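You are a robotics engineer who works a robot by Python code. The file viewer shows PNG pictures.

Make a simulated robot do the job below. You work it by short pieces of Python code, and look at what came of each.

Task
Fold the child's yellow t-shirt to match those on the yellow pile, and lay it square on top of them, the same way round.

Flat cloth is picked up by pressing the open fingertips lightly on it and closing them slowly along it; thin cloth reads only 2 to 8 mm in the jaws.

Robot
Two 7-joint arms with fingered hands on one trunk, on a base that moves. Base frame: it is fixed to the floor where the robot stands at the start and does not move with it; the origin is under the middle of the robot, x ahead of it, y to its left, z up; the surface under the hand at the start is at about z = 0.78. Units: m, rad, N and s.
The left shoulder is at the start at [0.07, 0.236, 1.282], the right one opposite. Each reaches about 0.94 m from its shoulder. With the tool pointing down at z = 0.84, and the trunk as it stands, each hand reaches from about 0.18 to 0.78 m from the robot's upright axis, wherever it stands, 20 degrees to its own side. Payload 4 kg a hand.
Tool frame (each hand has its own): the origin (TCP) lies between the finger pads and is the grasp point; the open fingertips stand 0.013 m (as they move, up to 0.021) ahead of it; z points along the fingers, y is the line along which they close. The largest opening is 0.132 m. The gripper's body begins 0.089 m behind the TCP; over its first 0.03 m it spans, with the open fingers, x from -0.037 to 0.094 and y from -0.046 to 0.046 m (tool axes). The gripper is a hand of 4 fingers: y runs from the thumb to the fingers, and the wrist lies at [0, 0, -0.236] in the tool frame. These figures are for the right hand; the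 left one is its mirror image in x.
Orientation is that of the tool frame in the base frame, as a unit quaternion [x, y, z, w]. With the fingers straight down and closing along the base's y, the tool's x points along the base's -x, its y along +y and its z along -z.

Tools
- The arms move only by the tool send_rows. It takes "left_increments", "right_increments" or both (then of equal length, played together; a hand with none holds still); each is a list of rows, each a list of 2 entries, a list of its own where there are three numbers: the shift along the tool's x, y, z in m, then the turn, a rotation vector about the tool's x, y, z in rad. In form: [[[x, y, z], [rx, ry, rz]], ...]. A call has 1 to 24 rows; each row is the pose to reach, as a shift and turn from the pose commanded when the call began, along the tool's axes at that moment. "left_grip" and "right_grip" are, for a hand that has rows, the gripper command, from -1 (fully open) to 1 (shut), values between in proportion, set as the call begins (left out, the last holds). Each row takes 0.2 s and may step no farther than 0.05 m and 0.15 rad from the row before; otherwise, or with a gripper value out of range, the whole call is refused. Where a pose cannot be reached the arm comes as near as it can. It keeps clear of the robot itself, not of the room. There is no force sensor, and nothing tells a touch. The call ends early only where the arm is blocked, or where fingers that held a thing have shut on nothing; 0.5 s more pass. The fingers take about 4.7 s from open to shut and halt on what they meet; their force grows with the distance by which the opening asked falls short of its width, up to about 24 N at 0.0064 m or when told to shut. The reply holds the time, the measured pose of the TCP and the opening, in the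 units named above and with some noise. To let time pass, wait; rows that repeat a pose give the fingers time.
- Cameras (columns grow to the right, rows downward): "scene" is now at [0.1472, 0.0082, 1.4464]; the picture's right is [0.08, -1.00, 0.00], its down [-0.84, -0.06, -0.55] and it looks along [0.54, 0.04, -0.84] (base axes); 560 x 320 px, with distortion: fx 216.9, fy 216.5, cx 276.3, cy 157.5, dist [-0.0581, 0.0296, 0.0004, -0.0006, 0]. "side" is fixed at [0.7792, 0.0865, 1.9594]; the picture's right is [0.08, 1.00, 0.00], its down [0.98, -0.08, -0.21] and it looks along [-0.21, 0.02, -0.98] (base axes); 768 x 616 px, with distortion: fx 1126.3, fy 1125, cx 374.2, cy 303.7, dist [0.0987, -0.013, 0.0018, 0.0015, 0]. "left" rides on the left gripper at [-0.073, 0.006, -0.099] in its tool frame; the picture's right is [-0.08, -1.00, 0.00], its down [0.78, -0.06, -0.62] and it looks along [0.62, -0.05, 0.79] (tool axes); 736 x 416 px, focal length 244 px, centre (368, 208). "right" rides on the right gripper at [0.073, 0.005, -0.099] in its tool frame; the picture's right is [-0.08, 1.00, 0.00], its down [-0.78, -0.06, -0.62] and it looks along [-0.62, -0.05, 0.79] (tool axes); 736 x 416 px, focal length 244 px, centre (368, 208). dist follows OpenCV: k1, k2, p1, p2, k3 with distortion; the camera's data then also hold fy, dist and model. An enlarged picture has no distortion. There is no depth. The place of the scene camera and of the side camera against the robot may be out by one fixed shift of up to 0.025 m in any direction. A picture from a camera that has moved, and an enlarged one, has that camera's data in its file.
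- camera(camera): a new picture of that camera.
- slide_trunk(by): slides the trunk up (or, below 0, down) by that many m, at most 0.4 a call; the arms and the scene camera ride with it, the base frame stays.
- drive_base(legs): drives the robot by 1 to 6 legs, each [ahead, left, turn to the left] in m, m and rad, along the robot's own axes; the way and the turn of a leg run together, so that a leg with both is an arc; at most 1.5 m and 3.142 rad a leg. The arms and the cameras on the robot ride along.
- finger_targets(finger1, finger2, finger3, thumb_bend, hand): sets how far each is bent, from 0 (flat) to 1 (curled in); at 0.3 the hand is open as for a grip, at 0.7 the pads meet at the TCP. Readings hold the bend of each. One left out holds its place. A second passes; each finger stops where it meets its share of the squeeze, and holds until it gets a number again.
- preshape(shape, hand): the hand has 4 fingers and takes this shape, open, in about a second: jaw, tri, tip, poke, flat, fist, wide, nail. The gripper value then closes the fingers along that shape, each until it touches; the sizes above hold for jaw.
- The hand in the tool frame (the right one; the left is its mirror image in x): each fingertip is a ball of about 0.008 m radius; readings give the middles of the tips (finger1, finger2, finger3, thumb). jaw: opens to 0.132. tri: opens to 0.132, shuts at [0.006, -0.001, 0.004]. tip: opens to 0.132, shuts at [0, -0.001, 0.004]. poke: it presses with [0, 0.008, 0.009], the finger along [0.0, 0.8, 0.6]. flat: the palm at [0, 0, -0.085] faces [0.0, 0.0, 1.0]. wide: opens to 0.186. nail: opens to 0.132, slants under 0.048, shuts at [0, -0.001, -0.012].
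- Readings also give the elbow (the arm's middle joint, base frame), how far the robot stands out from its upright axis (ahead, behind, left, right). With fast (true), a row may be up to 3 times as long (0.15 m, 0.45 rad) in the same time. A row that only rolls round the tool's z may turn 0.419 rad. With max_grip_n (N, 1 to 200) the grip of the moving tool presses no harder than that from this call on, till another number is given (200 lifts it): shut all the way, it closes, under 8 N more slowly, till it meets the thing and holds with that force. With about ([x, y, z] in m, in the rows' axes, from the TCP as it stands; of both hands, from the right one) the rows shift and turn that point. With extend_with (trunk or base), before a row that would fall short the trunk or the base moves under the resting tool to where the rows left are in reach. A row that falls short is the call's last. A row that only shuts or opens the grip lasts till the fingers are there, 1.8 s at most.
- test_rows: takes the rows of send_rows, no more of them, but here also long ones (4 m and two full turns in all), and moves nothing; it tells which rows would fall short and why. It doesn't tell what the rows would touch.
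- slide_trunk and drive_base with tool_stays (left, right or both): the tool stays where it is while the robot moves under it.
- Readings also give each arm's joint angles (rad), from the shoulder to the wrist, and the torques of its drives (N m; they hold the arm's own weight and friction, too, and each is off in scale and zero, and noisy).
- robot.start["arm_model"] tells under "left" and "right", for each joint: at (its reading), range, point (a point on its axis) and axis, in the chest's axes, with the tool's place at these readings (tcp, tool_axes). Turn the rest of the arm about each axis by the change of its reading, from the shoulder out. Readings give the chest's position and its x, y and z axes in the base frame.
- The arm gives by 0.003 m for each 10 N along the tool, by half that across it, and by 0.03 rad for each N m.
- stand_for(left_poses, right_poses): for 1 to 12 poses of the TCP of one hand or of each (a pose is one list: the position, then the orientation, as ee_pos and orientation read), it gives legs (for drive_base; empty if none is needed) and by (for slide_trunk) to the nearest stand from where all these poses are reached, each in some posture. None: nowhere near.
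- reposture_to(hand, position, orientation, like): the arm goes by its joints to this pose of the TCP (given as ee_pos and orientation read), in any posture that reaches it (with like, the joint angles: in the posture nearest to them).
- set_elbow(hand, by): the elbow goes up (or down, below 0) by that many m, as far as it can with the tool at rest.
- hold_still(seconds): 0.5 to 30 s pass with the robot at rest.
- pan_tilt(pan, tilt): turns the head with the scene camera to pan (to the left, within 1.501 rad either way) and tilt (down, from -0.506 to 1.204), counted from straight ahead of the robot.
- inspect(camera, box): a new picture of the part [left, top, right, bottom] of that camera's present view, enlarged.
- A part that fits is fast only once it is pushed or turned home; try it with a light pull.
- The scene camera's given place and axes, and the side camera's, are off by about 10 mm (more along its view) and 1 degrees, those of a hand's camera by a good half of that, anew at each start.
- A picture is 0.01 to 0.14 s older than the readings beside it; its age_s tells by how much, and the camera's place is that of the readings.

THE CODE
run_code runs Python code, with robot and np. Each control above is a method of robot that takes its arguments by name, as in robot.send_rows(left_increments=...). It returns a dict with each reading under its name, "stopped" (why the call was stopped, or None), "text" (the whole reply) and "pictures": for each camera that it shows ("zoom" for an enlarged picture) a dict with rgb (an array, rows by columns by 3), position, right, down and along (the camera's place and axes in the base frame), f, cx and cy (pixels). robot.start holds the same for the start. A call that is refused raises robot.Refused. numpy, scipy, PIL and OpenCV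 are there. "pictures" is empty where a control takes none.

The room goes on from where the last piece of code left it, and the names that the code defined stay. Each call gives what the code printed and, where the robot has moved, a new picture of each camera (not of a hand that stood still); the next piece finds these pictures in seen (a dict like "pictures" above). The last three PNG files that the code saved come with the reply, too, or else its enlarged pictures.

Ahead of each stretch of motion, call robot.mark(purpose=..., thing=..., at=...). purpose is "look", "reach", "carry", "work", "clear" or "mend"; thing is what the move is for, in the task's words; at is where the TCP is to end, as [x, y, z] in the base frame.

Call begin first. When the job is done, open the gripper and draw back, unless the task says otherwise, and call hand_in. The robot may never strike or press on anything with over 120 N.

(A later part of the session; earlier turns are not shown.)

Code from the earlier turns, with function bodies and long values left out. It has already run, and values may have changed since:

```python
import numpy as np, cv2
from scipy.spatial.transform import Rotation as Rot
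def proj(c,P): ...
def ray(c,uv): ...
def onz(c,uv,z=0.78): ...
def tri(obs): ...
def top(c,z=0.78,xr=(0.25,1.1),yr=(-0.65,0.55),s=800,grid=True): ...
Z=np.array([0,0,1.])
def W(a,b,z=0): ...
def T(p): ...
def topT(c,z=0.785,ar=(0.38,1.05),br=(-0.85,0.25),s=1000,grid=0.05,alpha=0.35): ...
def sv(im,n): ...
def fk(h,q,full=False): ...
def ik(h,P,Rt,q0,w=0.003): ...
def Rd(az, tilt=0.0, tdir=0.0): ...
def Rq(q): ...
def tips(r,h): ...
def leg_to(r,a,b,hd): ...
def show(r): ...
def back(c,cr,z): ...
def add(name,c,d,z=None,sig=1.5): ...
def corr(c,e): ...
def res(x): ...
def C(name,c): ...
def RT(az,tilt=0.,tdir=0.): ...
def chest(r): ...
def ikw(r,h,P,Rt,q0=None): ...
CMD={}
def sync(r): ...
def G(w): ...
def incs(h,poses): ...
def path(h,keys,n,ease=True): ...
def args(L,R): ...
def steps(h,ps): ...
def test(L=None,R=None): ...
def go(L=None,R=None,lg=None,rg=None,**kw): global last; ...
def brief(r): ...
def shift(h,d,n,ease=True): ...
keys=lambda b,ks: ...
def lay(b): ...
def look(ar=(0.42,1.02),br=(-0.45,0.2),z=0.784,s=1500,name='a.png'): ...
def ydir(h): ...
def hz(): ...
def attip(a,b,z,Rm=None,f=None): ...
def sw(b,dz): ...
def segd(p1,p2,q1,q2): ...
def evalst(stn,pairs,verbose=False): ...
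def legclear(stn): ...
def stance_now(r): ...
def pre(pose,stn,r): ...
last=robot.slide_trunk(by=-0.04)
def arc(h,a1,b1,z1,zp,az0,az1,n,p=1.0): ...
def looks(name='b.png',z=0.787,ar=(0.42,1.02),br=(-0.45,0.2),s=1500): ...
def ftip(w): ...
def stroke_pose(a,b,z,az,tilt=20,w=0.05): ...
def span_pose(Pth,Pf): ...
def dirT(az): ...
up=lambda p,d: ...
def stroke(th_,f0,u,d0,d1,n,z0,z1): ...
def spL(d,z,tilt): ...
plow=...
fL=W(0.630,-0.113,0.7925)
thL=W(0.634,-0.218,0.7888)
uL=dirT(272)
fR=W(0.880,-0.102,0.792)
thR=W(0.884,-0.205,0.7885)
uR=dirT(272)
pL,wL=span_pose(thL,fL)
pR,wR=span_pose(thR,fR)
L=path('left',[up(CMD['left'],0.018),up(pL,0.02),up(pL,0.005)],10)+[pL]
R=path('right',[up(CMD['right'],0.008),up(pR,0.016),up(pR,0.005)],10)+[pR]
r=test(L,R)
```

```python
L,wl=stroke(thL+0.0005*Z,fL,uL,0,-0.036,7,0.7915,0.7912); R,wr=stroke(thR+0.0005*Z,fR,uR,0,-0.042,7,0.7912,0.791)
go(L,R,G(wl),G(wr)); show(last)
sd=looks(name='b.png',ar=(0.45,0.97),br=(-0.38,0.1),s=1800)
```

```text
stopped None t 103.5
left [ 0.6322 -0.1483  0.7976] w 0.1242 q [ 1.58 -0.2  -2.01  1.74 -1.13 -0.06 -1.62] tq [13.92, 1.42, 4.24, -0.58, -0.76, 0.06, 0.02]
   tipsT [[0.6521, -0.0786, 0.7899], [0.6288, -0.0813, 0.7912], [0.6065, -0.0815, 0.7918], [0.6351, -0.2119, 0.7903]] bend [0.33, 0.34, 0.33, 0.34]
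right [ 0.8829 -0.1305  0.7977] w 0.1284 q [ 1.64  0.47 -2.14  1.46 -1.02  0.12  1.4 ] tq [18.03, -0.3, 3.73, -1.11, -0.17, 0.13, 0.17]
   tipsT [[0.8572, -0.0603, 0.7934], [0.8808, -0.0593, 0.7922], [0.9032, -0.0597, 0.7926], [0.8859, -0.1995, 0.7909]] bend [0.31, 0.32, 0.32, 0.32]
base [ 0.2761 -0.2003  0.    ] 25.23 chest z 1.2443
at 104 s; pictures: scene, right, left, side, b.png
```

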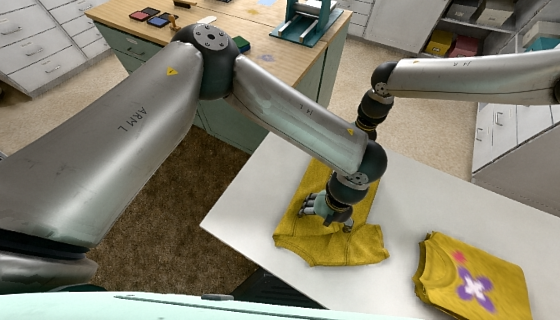

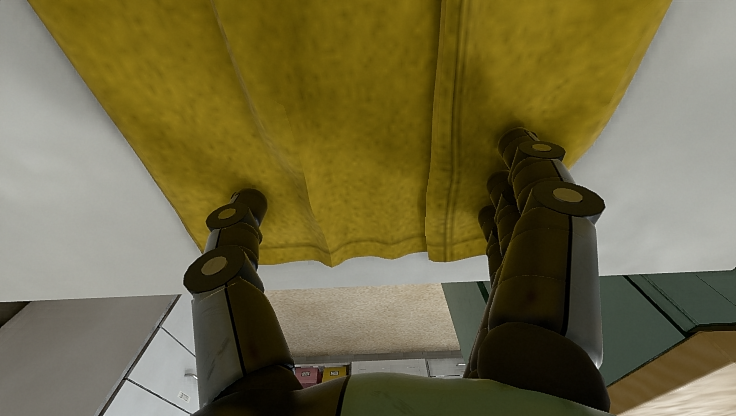

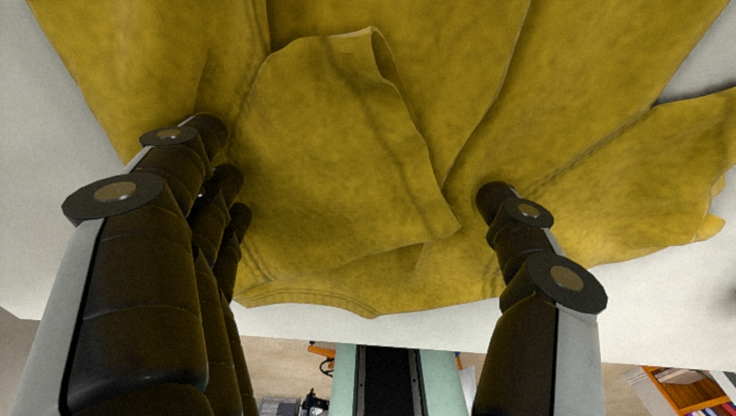

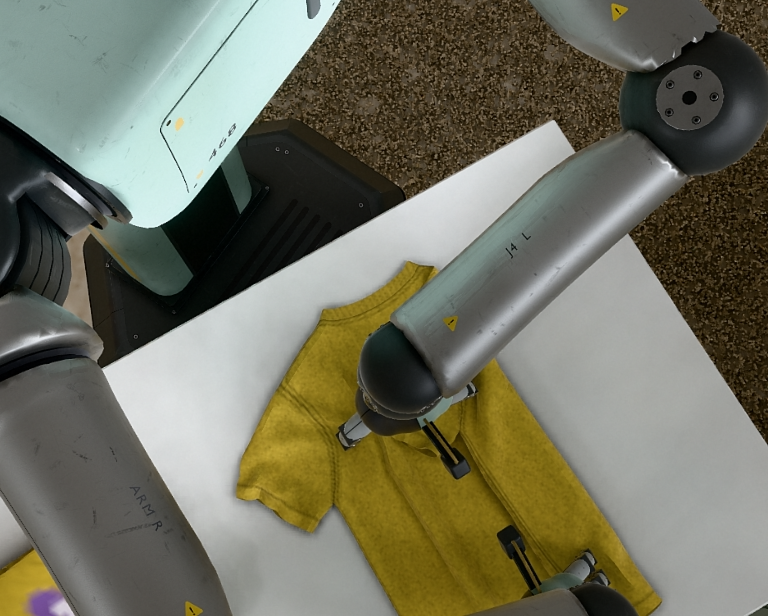

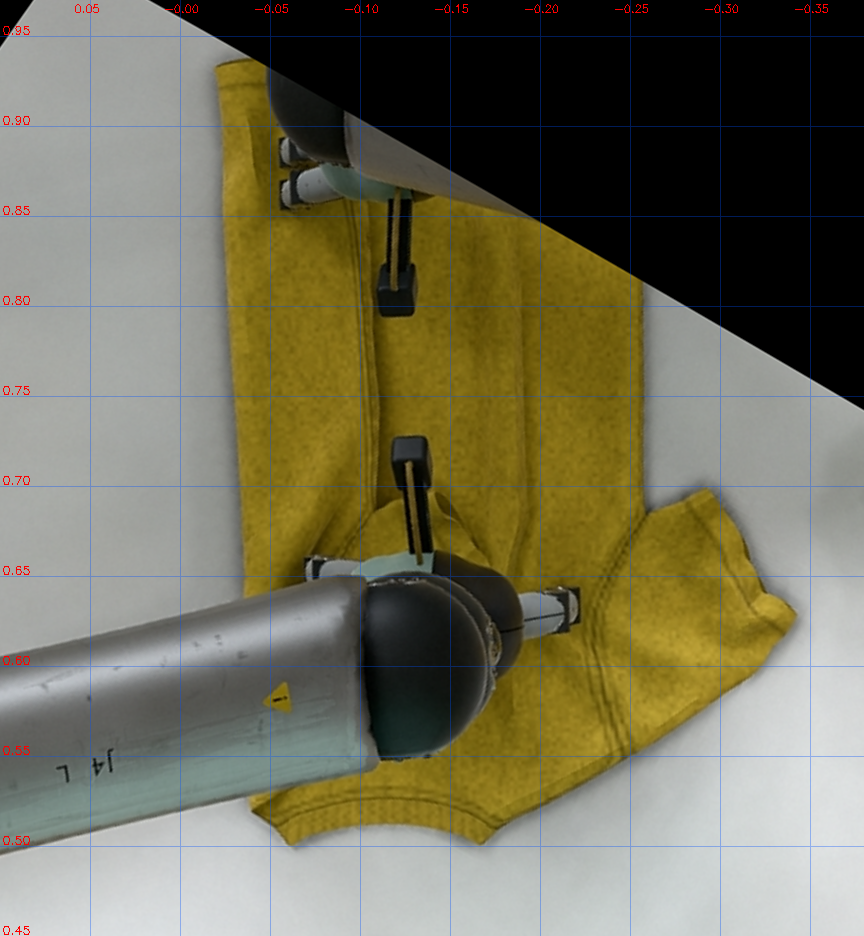

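```python
foldR=[((W(0.655,-0.335,0.795),RT(295)),(W(0.91,-0.27,0.795),RT(270))),((W(0.65,-0.13,0.80),RT(250)),(W(0.91,-0.185,0.80),RT(270))),
       (stroke_pose(0.66,-0.06,0.797,250),stroke_pose(0.87,-0.15,0.797,252)),(stroke_pose(0.56,-0.12,0.797,280),stroke_pose(0.78,-0.17,0.797,252))]
half=[((W(0.915,-0.055,0.80),RT(180)),(W(0.915,-0.19,0.80),RT(180))),((W(0.54,-0.055,0.81),RT(180)),(W(0.54,-0.19,0.81),RT(180)))]
for stn in [(0.28,-0.30,15,-0.04),(0.28,-0.33,15,-0.04),(0.28,-0.33,20,-0.04),(0.29,-0.31,18,-0.04),(0.28,-0.28,15,-0.04),(0.28,-0.28,20,-0.04),(0.29,-0.35,22,-0.04)]:
    print(stn,legclear(stn),evalst(stn,foldR),evalst(stn,half))
print(evalst((0.28,-0.30,17,-0.04),foldR+half,True))
```

```text
(0.28, -0.3, 15, -0.04) [0.147, 0.151] (np.float64(0.17), np.float64(0.201)) (np.float64(0.14), np.float64(0.135))
(0.28, -0.33, 15, -0.04) [0.173, 0.122] (np.float64(0.24), np.float64(0.201)) (np.float64(0.13), np.float64(0.135))
(0.28, -0.33, 20, -0.04) [0.173, 0.129] (np.float64(0.16), np.float64(0.201)) (np.float64(-0.1), np.float64(0.135))
(0.29, -0.31, 18, -0.04) [0.151, 0.143] (np.float64(0.15), np.float64(0.201)) (np.float64(0.13), np.float64(0.135))
(0.28, -0.28, 15, -0.04) [0.129, 0.17] (np.float64(0.12), np.float64(0.201)) (np.float64(0.15), np.float64(0.135))
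(0.28, -0.28, 20, -0.04) [0.127, 0.176] (np.float64(0.04), np.float64(0.201)) (np.float64(-0.1), np.float64(0.135))
(0.29, -0.35, 22, -0.04) [0.188, 0.109] (np.float64(0.18), np.float64(0.201)) (np.float64(-0.09), np.float64(0.135))
left [ 0.655 -0.335  0.795] [ 1.51 -0.27 -1.95  1.56 -1.2  -0.05  1.97] 0.13
right [ 0.91  -0.27   0.795] [ 1.56  0.32 -2.04  1.19 -1.12  0.16 -1.93] 0.35
left [ 0.65 -0.13  0.8 ] [ 1.61  0.28 -2.06  1.94 -1.11 -0.13  0.97] 0.36
right [ 0.91  -0.185  0.8  ] [ 1.53  0.06 -2.07  0.91 -1.14  0.27 -1.92] 0.33
left [ 0.67  -0.032  0.813] [ 1.75  0.18 -2.26  1.96 -1.21 -0.23  1.1 ] 0.26
right [ 0.879 -0.122  0.813] [ 1.44  0.31 -1.8   1.32 -0.93 -0.07 -1.53] 0.54
left [ 0.555 -0.091  0.813] [ 1.76 -0.03 -2.26  2.15 -1.2  -0.05  1.95] 0.26
right [ 0.789 -0.142  0.813] [ 1.43  0.41 -1.81  1.69 -0.95 -0.26 -1.32] 0.52
left [ 0.915 -0.055  0.8  ] [ 1.49 -0.23 -2.46  0.46 -1.    0.71 -0.92] 0.1
right [ 0.915 -0.19   0.8  ] [ 1.53  0.06 -2.07  0.89 -1.15  0.27 -0.37] 0.32
left [ 0.54  -0.055  0.81 ] [ 1.6   0.61 -2.11  2.33 -1.16 -0.32 -0.23] 0.19
right [ 0.54 -0.19  0.81] [ 1.62 -0.06 -2.04  2.1  -1.12 -0.18  0.83] 0.34
(np.float64(0.1), np.float64(0.135))
at 104 s; pictures: none, as the robot has not moved
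```

```python
stn=(0.28,-0.32,14,-0.04)
pl=pre((W(0.655,-0.295,0.855),RT(292)),stn,last); pr=pre((W(0.91,-0.238,0.855),RT(270)),stn,last)
print(T(pl[0]),T(pr[0]))
def turnpath(h,pose,az0,az1,n,zup=0.025):
    p0,R0=CMD[h]; out=[]
    for i in range(1,n+1):
        u=i/n; s=np.clip((i-1)/(n-1),0,1); zf=1-(1-u)**3
        p=p0+(pose[0]-p0)*s; p[2]=p0[2]+(pose[0][2]-p0[2])*zf
        if i==1: p[2]=p0[2]+0.012
        else: p[2]=max(p[2],p0[2]+0.02)
        Ra=RT(az0+(az1-az0)*s); res0=Rot.from_matrix(RT(az0).T@R0).as_rotvec()*(1-u)
        out.append((p,Ra@Rot.from_rotvec(res0).as_matrix()))
    return out
dh=stance_now(last)[2]-stn[2]
L=turnpath('left',pl,92,282+dh,24); R=turnpath('right',pr,92,270+dh,24)
r=test(L,R)
```

```text
[ 0.63903049 -0.10275817  0.855     ] [0.87804241 0.00282261 0.855     ]
left max step (np.float64(0.012), 0.153)
right max step (np.float64(0.012), 0.143)
left hand would fall short: row 22, 23, 24 (row 22: the arm would meet the robot's body; short by 0.0 m and 1.449 rad; another posture of the arm reaches the last pose; with extend_with the robot looks for a place from which the rows are in reach)
right hand would fall short: row 23, 24 (row 23: joint 5, 7 at its end (1 is at the shoulder); short by 0.001 m and 1.326 rad; the last pose is in reach with the trunk moved by -0.05 m; with extend_with the robot looks for a place from which the rows are in reach)
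left fingertips at the last pose, as now bent (base frame): [[0.66, 0.108, 0.848], [0.675, 0.126, 0.848], [0.69, 0.143, 0.848], [0.577, 0.215, 0.849]]
right fingertips at the last pose, as now bent (base frame): [[0.858, 0.324, 0.848], [0.839, 0.311, 0.847], [0.821, 0.297, 0.848], [0.758, 0.424, 0.849]]
at 104 s; pictures: scene, side
```

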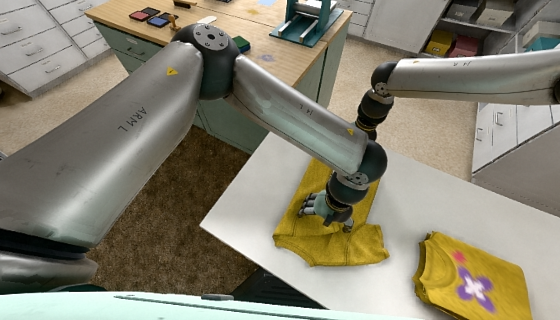

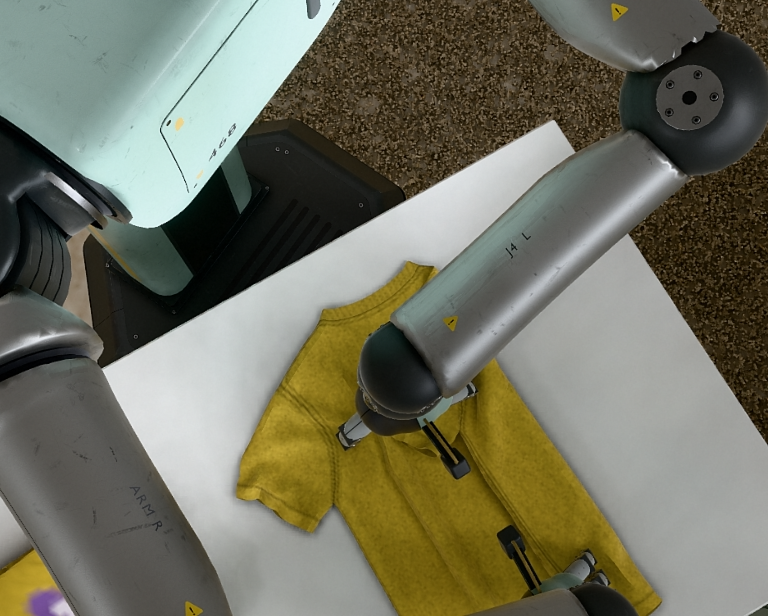

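```python
pl=pre((W(0.655,-0.285,0.87),RT(292)),stn,last); pr=pre((W(0.905,-0.238,0.87),RT(270)),stn,last)
L=turnpath('left',pl,92,255,21); R=turnpath('right',pr,92,250,21)
r=test(L,R)
if 'every row is in reach' in r['text']:
    robot.mark(purpose='reach',thing="yellow t-shirt's right sleeve and hem corner",at=W(0.655,-0.295,0.795).tolist())
    go(L,R,G(0.0215),G(0.0215))
    last=robot.drive_base(legs=[leg_to(last,*stn[:3])]); show(last); sync(last)
    zz=look(name='a.png',z=0.786,ar=(0.45,0.97),br=(-0.42,0.05),s=1800)
    sd=looks(name='b.png',z=0.786,ar=(0.45,0.97),br=(-0.42,0.05),s=1800)
```

```text
left max step (np.float64(0.012), 0.142)
right max step (np.float64(0.012), 0.138)
every row is in reach
left fingertips at the last pose, as now bent (base frame): [[0.608, 0.108, 0.863], [0.63, 0.113, 0.863], [0.653, 0.117, 0.863], [0.608, 0.243, 0.864]]
right fingertips at the last pose, as now bent (base frame): [[0.823, 0.296, 0.863], [0.8, 0.295, 0.862], [0.777, 0.293, 0.863], [0.789, 0.434, 0.864]]
!! left stopped in row 5 (left hand): the held thing left the tool; the commanded pose is now the measured one 0.057 clock: 104.9
left_ee_pos: [0.6325, 0.1381, 0.8337]
left_orientation: [-0.468, 0.884, 0.004, -0.003]
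left_grip_width: 0.0969
left_shape: jaw
left_bend: [0.42, 0.43, 0.42, 0.41]
left_fingertips: [[-0.0234, 0.0538, 0.0043], [0.0, 0.0531, 0.0056], [0.0221, 0.0542, 0.0052], [0.0, -0.0523, 0.004]]
left_joint angles: [1.595, -0.129, -1.895, 1.799, -1.255, -0.047, -1.115]
left_joint torques: [16.12, 0.39,
!! right stopped in row 5 (left hand): the held thing left the tool; the commanded pose is now the measured one 0.1153 clock: 104.9
left_ee_pos: [0.6325, 0.1381, 0.8337]
left_orientation: [-0.468, 0.884, 0.004, -0.003]
left_grip_width: 0.0969
left_shape: jaw
left_bend: [0.42, 0.43, 0.42, 0.41]
left_fingertips: [[-0.0234, 0.0538, 0.0043], [0.0, 0.0531, 0.0056], [0.0221, 0.0542, 0.0052], [0.0, -0.0523, 0.004]]
left_joint angles: [1.595, -0.129, -1.895, 1.799, -1.255, -0.047, -1.115]
left_joint torques: [16.12, 0.39,
stopped None t 106.8
left [ 0.6418 -0.3261  0.8338] w 0.0234 q [ 1.6  -0.13 -1.9   1.8  -1.25 -0.04 -1.12] tq [15.78, 1.17, 7.85, -0.27, 0.03, -0.11, -0.06]
   tipsT [[0.6567, -0.3012, 0.8294], [0.636, -0.3095, 0.8287], [0.6144, -0.3172, 0.8285], [0.649, -0.3453, 0.831]] bend [0.64, 0.64, 0.64, 0.63]
right [ 0.8907 -0.3454  0.8326] w 0.022 q [ 1.75  0.4  -2.2   1.47 -1.02  0.22  0.99] tq [23.45, 0.31, 5.92, -2.27, -0.21, 0.15, 0.19]
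   tipsT [[0.8634, -0.3379, 0.8275], [0.8853, -0.3296, 0.8279], [0.9071, -0.3213, 0.8283], [0.8968, -0.3631, 0.8302]] bend [0.65, 0.65, 0.65, 0.63]
base [ 0.2854 -0.3171  0.    ] 13.89 chest z 1.2423
at 107 s; pictures: scene, right, left, side, a.png, b.png
```

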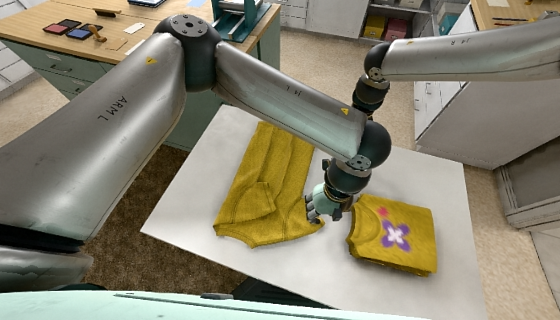

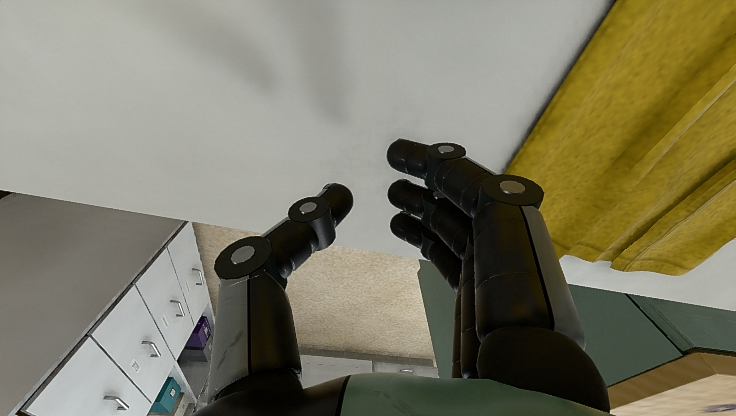

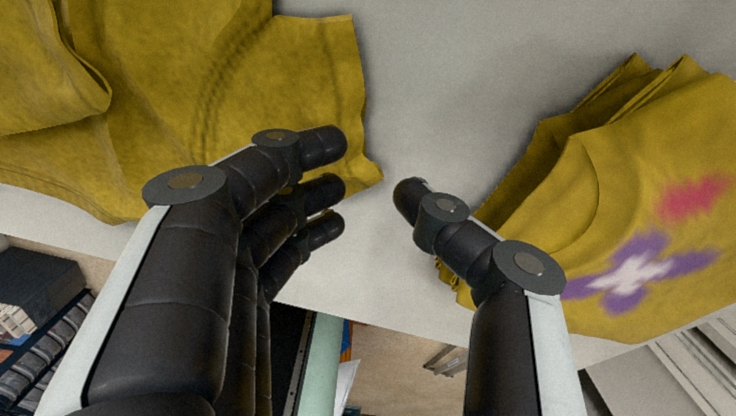

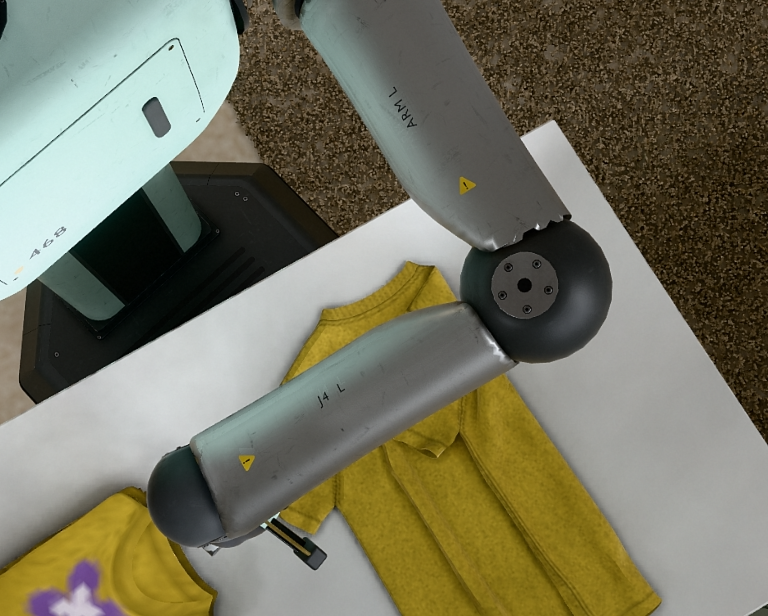

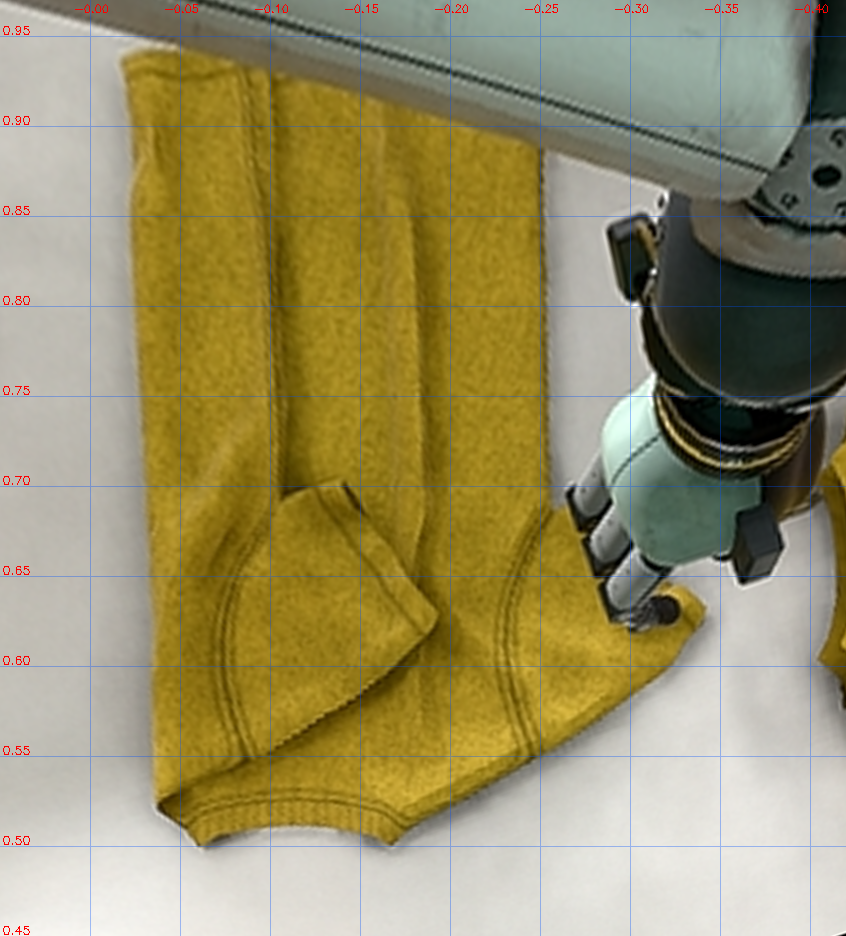

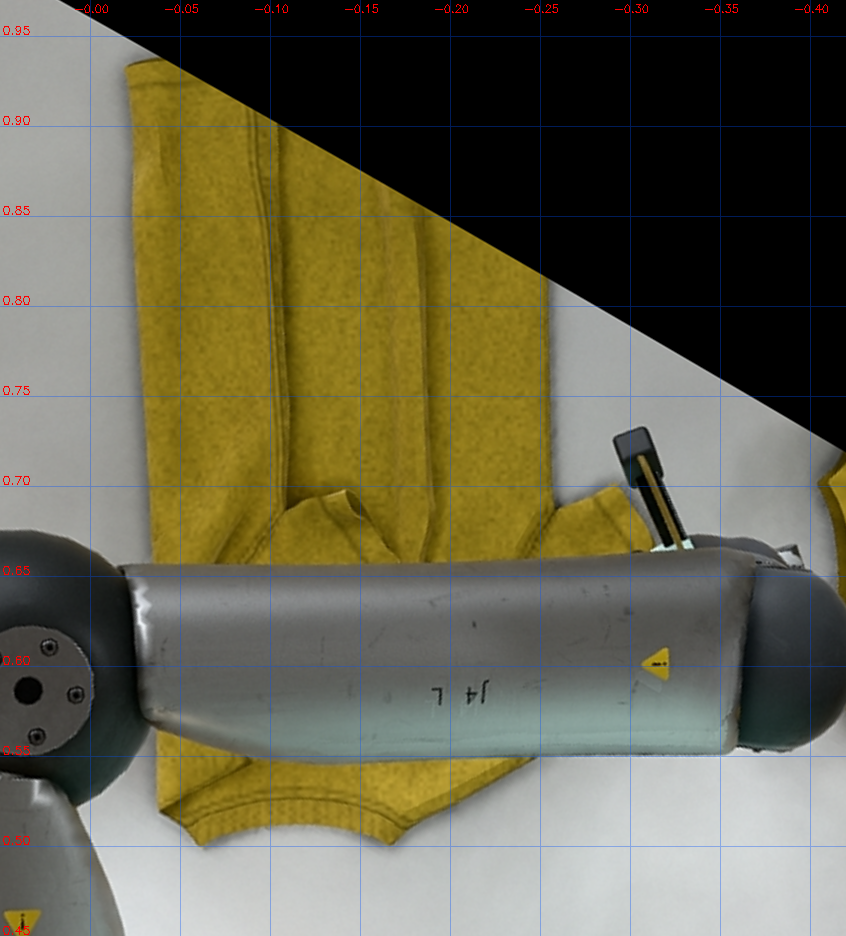

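```python
print([T(onz(C('left',seen['left']),uv,0.785)).round(3) for uv in [(352,15),(383,176),(365,100),(273,14)]])
def azof(h): y=T(CMD[h][1][:,1]); return np.degrees(np.arctan2(y[1],y[0]))%360
print(azof('left'),azof('right'))
def yawpath(h,P,az1,n):
    p0,R0=CMD[h]; az0=azof(h); res0=Rot.from_matrix(RT(az0).T@R0).as_rotvec(); out=[]
    for i in range(1,n+1):
        u=i/n; out.append((p0+(P-p0)*u,RT(az0+(az1-az0)*u)@Rot.from_rotvec(res0*(1-u)).as_matrix()))
    return out
L=yawpath('left',W(0.655,-0.298,0.83),284,21); R=yawpath('right',W(0.912,-0.236,0.83),270,21)
r=test(L,R)
if 'every row is in reach' in r['text']:
    go(L,R); show(last)
```

```text
[array([ 0.698, -0.289,  0.785]), array([ 0.629, -0.341,  0.785]), array([ 0.667, -0.31 ,  0.785]), array([ 0.683, -0.256,  0.785])]
109.91070053943933 109.0809134413318
left max step (np.float64(0.0015), 0.145)
right max step (np.float64(0.0053), 0.134)
every row is in reach
left fingertips at the last pose, as now bent (base frame): [[0.713, -0.028, 0.825], [0.731, -0.014, 0.825], [0.749, 0.0, 0.825], [0.706, 0.017, 0.827]]
right fingertips at the last pose, as now bent (base frame): [[0.955, 0.158, 0.826], [0.934, 0.149, 0.826], [0.914, 0.138, 0.826], [0.92, 0.18, 0.829]]
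stopped None t 112.3
left [ 0.655  -0.298   0.8306] w 0.0217 q [ 1.61 -0.06 -1.94  1.82 -1.21 -0.06  1.87] tq [17.51, 0.5, 7.63, -0.84, -0.03, -0.03, 0.15]
   tipsT [[0.6372, -0.3216, 0.8249], [0.659, -0.3169, 0.8243], [0.6809, -0.31, 0.8248], [0.6499, -0.2788, 0.8275]] bend [0.63, 0.63, 0.63, 0.63]
right [ 0.912  -0.2366  0.83  ] w 0.0224 q [ 1.69  0.07 -2.24  1.12 -1.    0.38 -1.78] tq [25.74, 1.17, 4.34, -2.5, 0.07, -0.12, 0.12]
   tipsT [[0.9351, -0.2548, 0.8247], [0.9123, -0.2555, 0.8255], [0.8888, -0.2546, 0.8248], [0.912, -0.2169, 0.8262]] bend [0.64, 0.64, 0.64, 0.63]
base [ 0.2855 -0.3169  0.    ] 13.89 chest z 1.2457
at 112 s; pictures: scene, right, left, side
```

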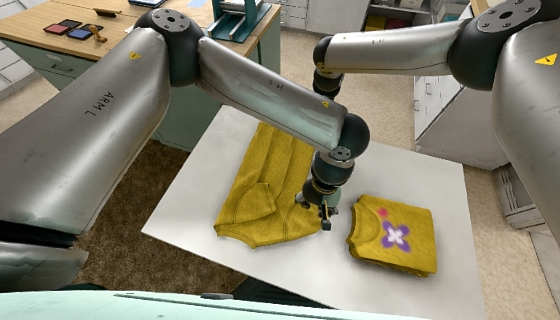

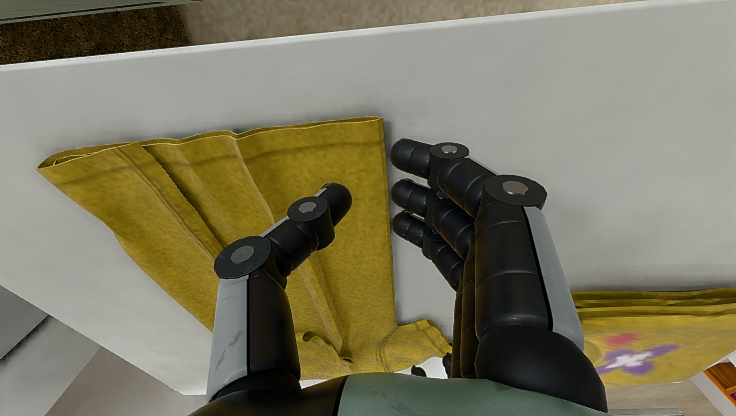

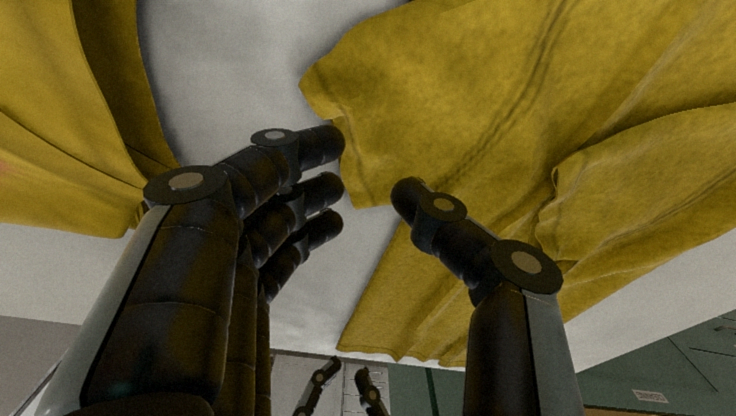

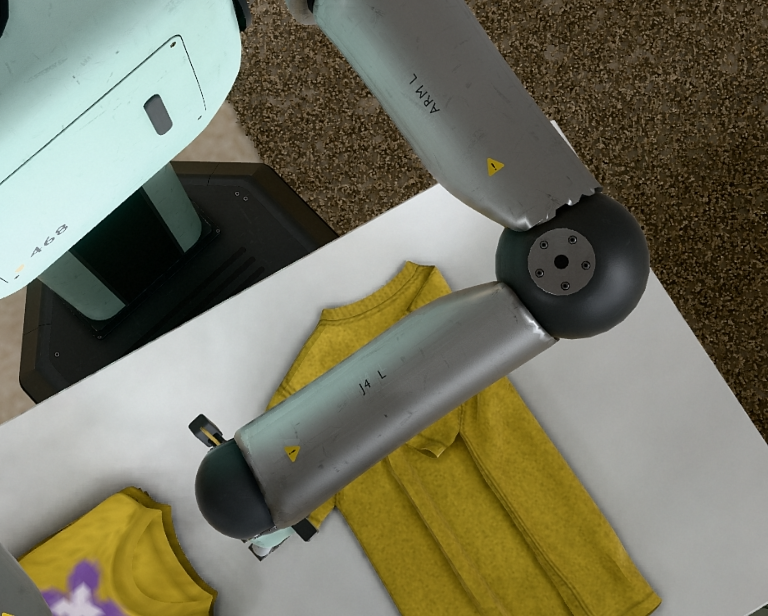

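```python
hc=T(onz(C('right',seen['right']),(383,118),0.784)); e2=T(onz(C('right',seen['right']),(390,230),0.784)); print(hc,e2)
print([T(onz(C('left',seen['left']),uv,0.785)).round(3) for uv in [(299,86),(338,160),(354,208)]])
bR=float(hc[1]+0.0198); aR=float(hc[0]-0.030)
L=path('left',[(W(0.653,-0.296,0.797),RT(298))],5)+[(W(0.653,-0.296,0.7935),RT(298))]
R=path('right',[(W(aR,bR,0.797),RT(270))],5)+[(W(aR,bR,0.7942),RT(270))]
go(L,R); brief(last)
sv(np.vstack([robot.inspect(camera=h,box=[250,90,490,260])['pictures']['zoom']['rgb'] for h in ['left','right']]),'hands.png')
```

```text
[ 0.9372815  -0.24383798  0.784     ] [ 0.84367023 -0.24587966  0.784     ]
[array([ 0.631, -0.344,  0.785]), array([ 0.666, -0.314,  0.785]), array([ 0.699, -0.294,  0.785])]
left [ 0.6527 -0.2972  0.7964] w 0.0217 tq [13.99, 0.94, 5.1, -0.13, -0.14, 0.09, -0.06] tips [[-0.0227, 0.0176, 0.0051], [0.0004, 0.0183, 0.005], [0.0236, 0.0195, 0.005], [-0.0003, -0.0198, 0.0031]]
right [ 0.9069 -0.2244  0.7973] w 0.0224 tq [22.03, -0.47, 3.98, -1.57, 0.14, 0.44, 0.11] tips [[0.0231, 0.0182, 0.0053], [0.0003, 0.0189, 0.0044], [-0.0232, 0.0181, 0.0051], [-0.0001, -0.0197, 0.0039]]
at 114 s; pictures: scene, right, left, side, hands.png
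```

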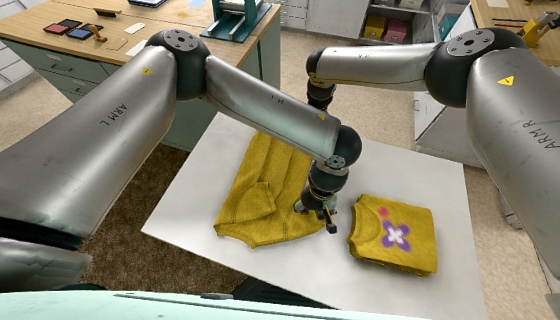

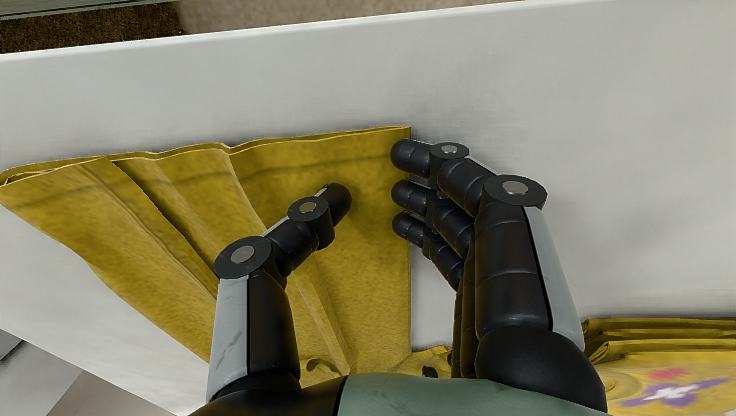

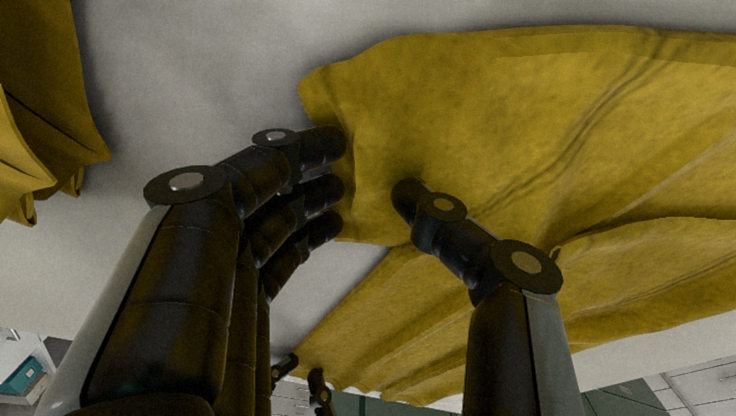

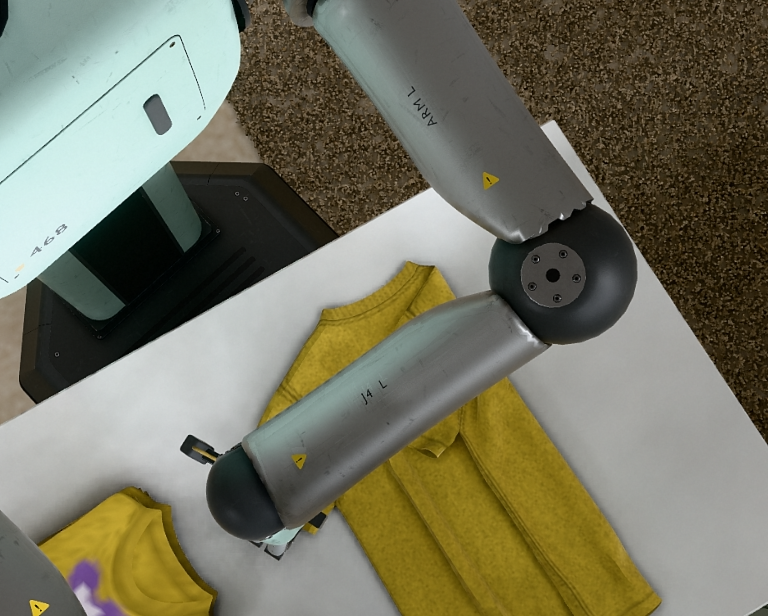

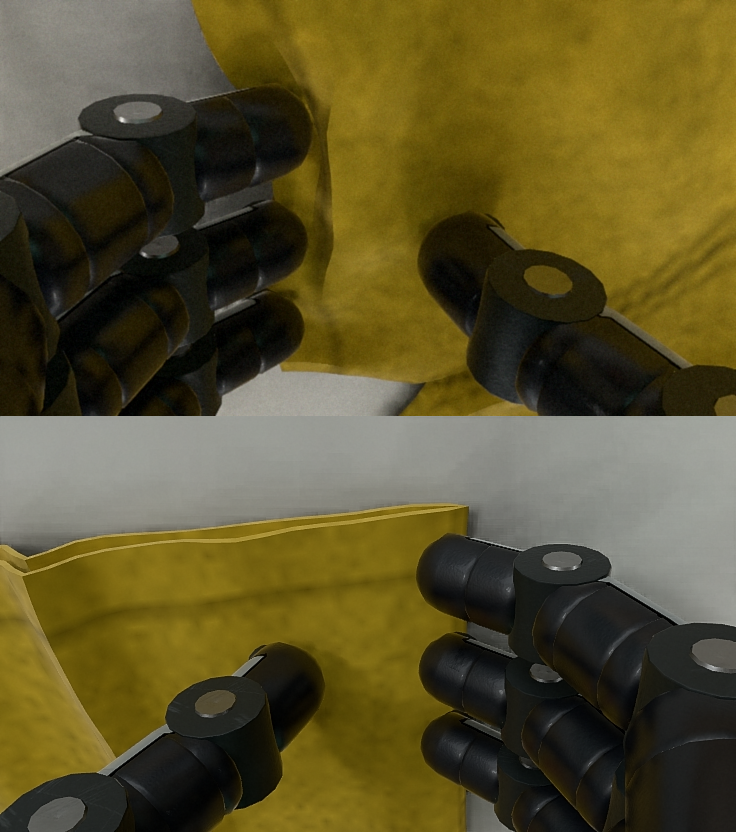

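```python
go(shift('left',0.0005*Z,5,False),shift('right',0.001*Z,5,False),1,1,max_grip_n=10); brief(last)
hz()
if not last['stopped']:
    robot.mark(purpose='work',thing="yellow t-shirt (draw the back taut)",at=W(0.65,-0.322,0.80).tolist())
    L=path('left',[(W(0.652,-0.300,0.799),RT(298)),(W(0.646,-0.324,0.800),RT(296))],6)
    R=path('right',[(W(aR,bR-0.004,0.800),RT(270)),(W(aR,bR-0.028,0.801),RT(270))],6)
    go(L,R); brief(last)
    zz=look(name='a.png',z=0.786,ar=(0.45,0.97),br=(-0.42,0.05),s=1800)
    sd=looks(name='b.png',z=0.786,ar=(0.45,0.97),br=(-0.42,0.05),s=1800)
```

```text
left [ 0.6524 -0.2965  0.7966] w 0.0 tq [15.12, 0.14, 5.95, 0.14, -0.03, -0.15, -0.01] tips [[-0.0234, -0.0001, 0.003], [0.0012, 0.0088, 0.0048], [0.0228, -0.0033, 0.0023], [-0.0002, -0.0093, 0.0039]]
right [ 0.9071 -0.2235  0.7976] w 0.0 tq [22.0, 1.58, 4.36, -2.28, -0.29, -0.14, 0.17] tips [[0.0225, -0.0002, 0.0026], [-0.0003, 0.0085, 0.0057], [-0.0235, -0.0021, 0.0028], [-0.0003, -0.0111, 0.003]]
left [ 0.646  -0.3241  0.8004] w 0.0 tq [16.06, 0.39, 7.54, 0.21, 0.12, -0.05, 0.02] tips [[-0.0234, -0.0001, 0.003], [0.0003, 0.0112, 0.0068], [0.0228, -0.0033, 0.0023], [-0.0009, -0.0059, 0.0027]]
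right [ 0.9069 -0.2527  0.8022] w 0.0 tq [25.3, 0.52, 5.23, -2.7, -0.22, -0.05, 0.12] tips [[0.0225, -0.0002, 0.0026], [-0.0003, 0.0085, 0.0057], [-0.0235, -0.0021, 0.0028], [0.0009, -0.0098, 0.0035]]
at 118 s; pictures: scene, right, left, side, hands.png, a.png, b.png
```

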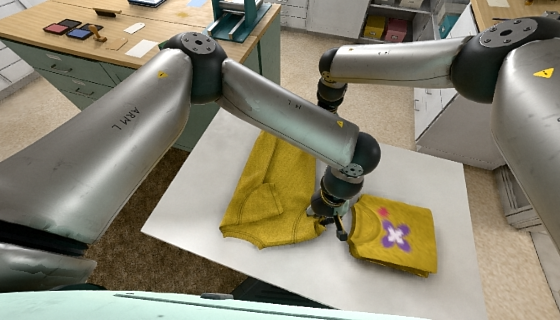

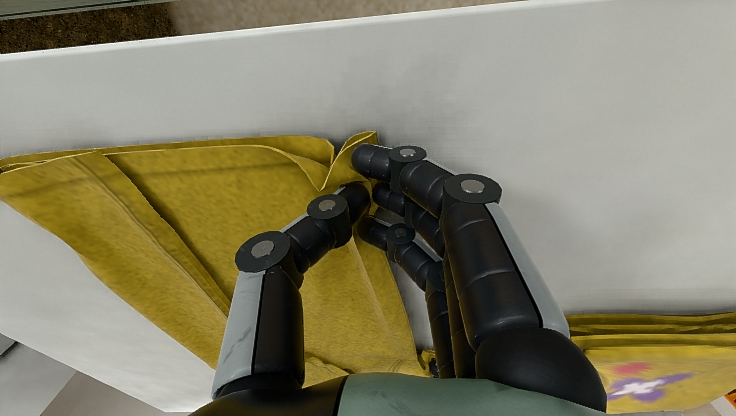

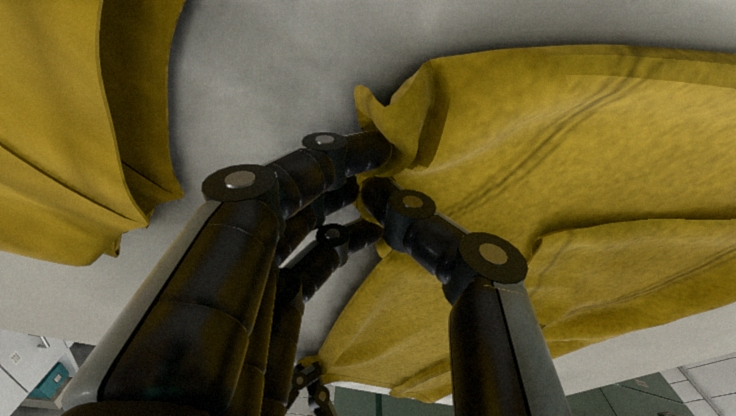

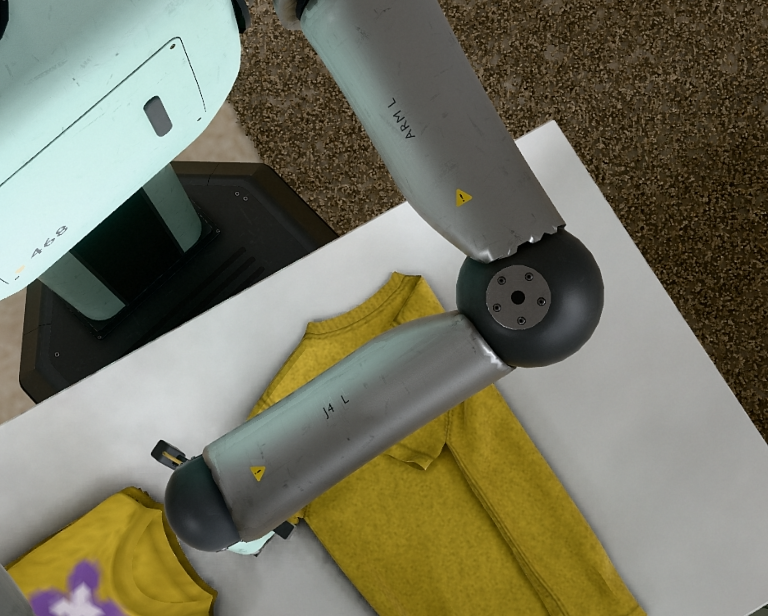

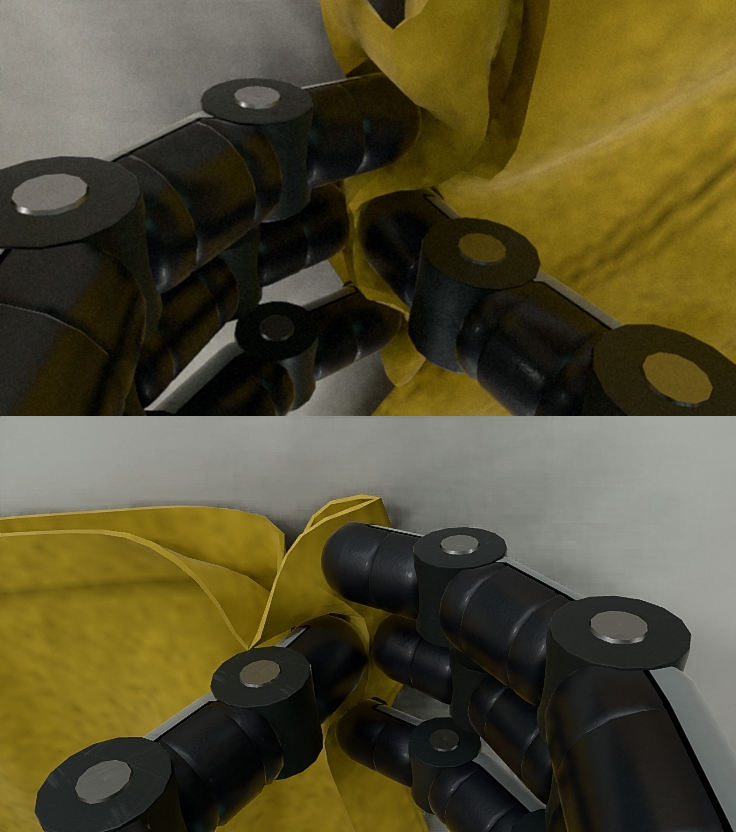

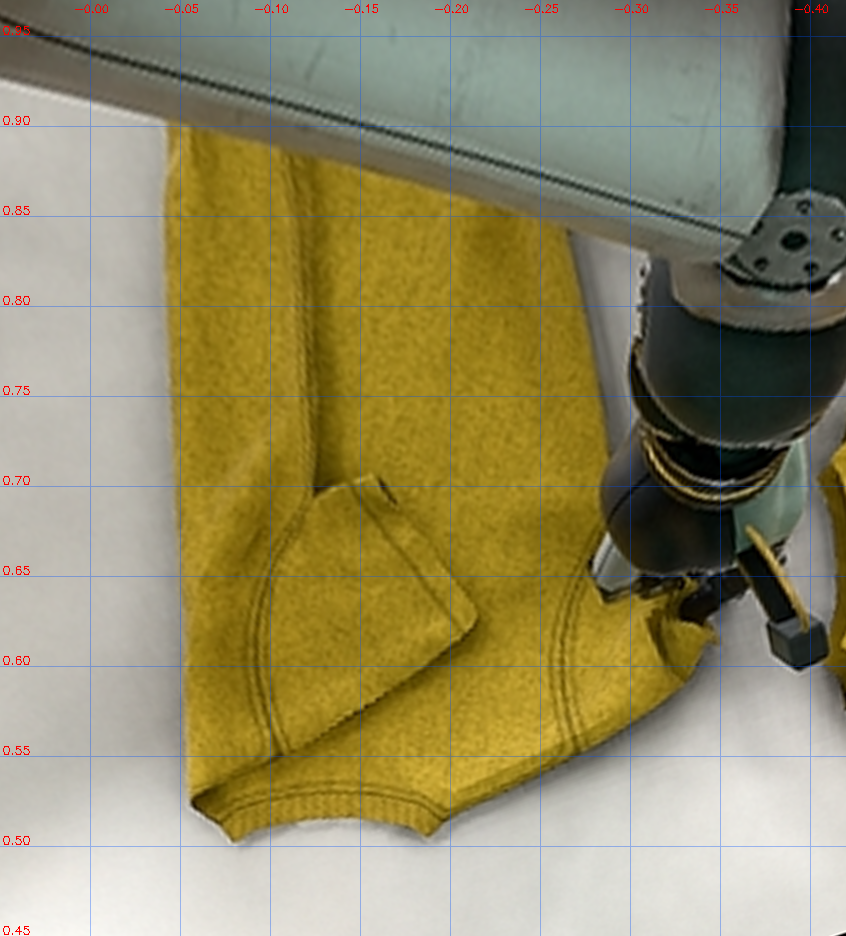

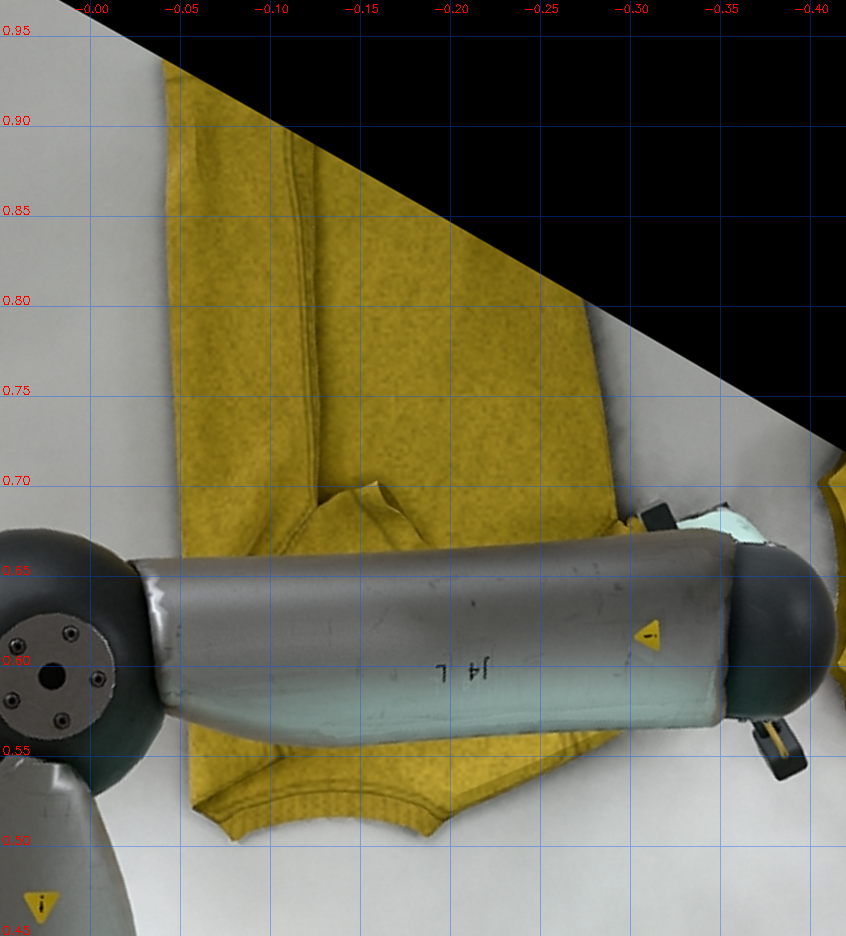

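```python
L=arc('left',0.640,-0.165,0.809,0.872,296,250,16); R=arc('right',aR-0.002,-0.207,0.807,0.826,270,268,16)
r=test(L,R)
robot.mark(purpose='work',thing="yellow t-shirt (fold the right side in)",at=L[-1][0].tolist())
if 'every row is in reach' in r['text']:
    go(L,R); brief(last)
    zz=look(name='a.png',z=0.788,ar=(0.45,0.97),br=(-0.35,0.05),s=1800)
    sd=looks(name='b.png',z=0.788,ar=(0.45,0.97),br=(-0.35,0.05),s=1800)
    sv(robot.inspect(camera='right',box=[230,90,530,340])['pictures']['zoom']['rgb'],'c.png')
```

```text
left max step (np.float64(0.0175), 0.087)
right max step (np.float64(0.0052), 0.004)
every row is in reach
left fingertips at the last pose, as now bent (base frame): [[0.627, 0.113, 0.806], [0.651, 0.104, 0.802], [0.673, 0.12, 0.806], [0.65, 0.121, 0.806]]
right fingertips at the last pose, as now bent (base frame): [[0.931, 0.196, 0.805], [0.912, 0.179, 0.802], [0.887, 0.181, 0.805], [0.906, 0.196, 0.805]]
left [ 0.6391 -0.165   0.8094] w 0.0 tq [16.67, 0.75, 6.88, 0.24, 0.02, -0.04, 0.1] tips [[-0.0228, -0.0012, 0.0035], [0.0003, 0.0112, 0.0068], [0.023, -0.0042, 0.0028], [-0.0009, -0.0059, 0.0027]]
right [ 0.9044 -0.2063  0.808 ] w 0.0 tq [24.89, 0.52, 4.18, -2.9, -0.04, -0.05, 0.13] tips [[0.0225, -0.0002, 0.0026], [-0.0003, 0.0085, 0.0057], [-0.0232, -0.0039, 0.0029], [0.0009, -0.0098, 0.0035]]
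at 123 s; pictures: scene, right, left, side, a.png, b.png, c.png
```

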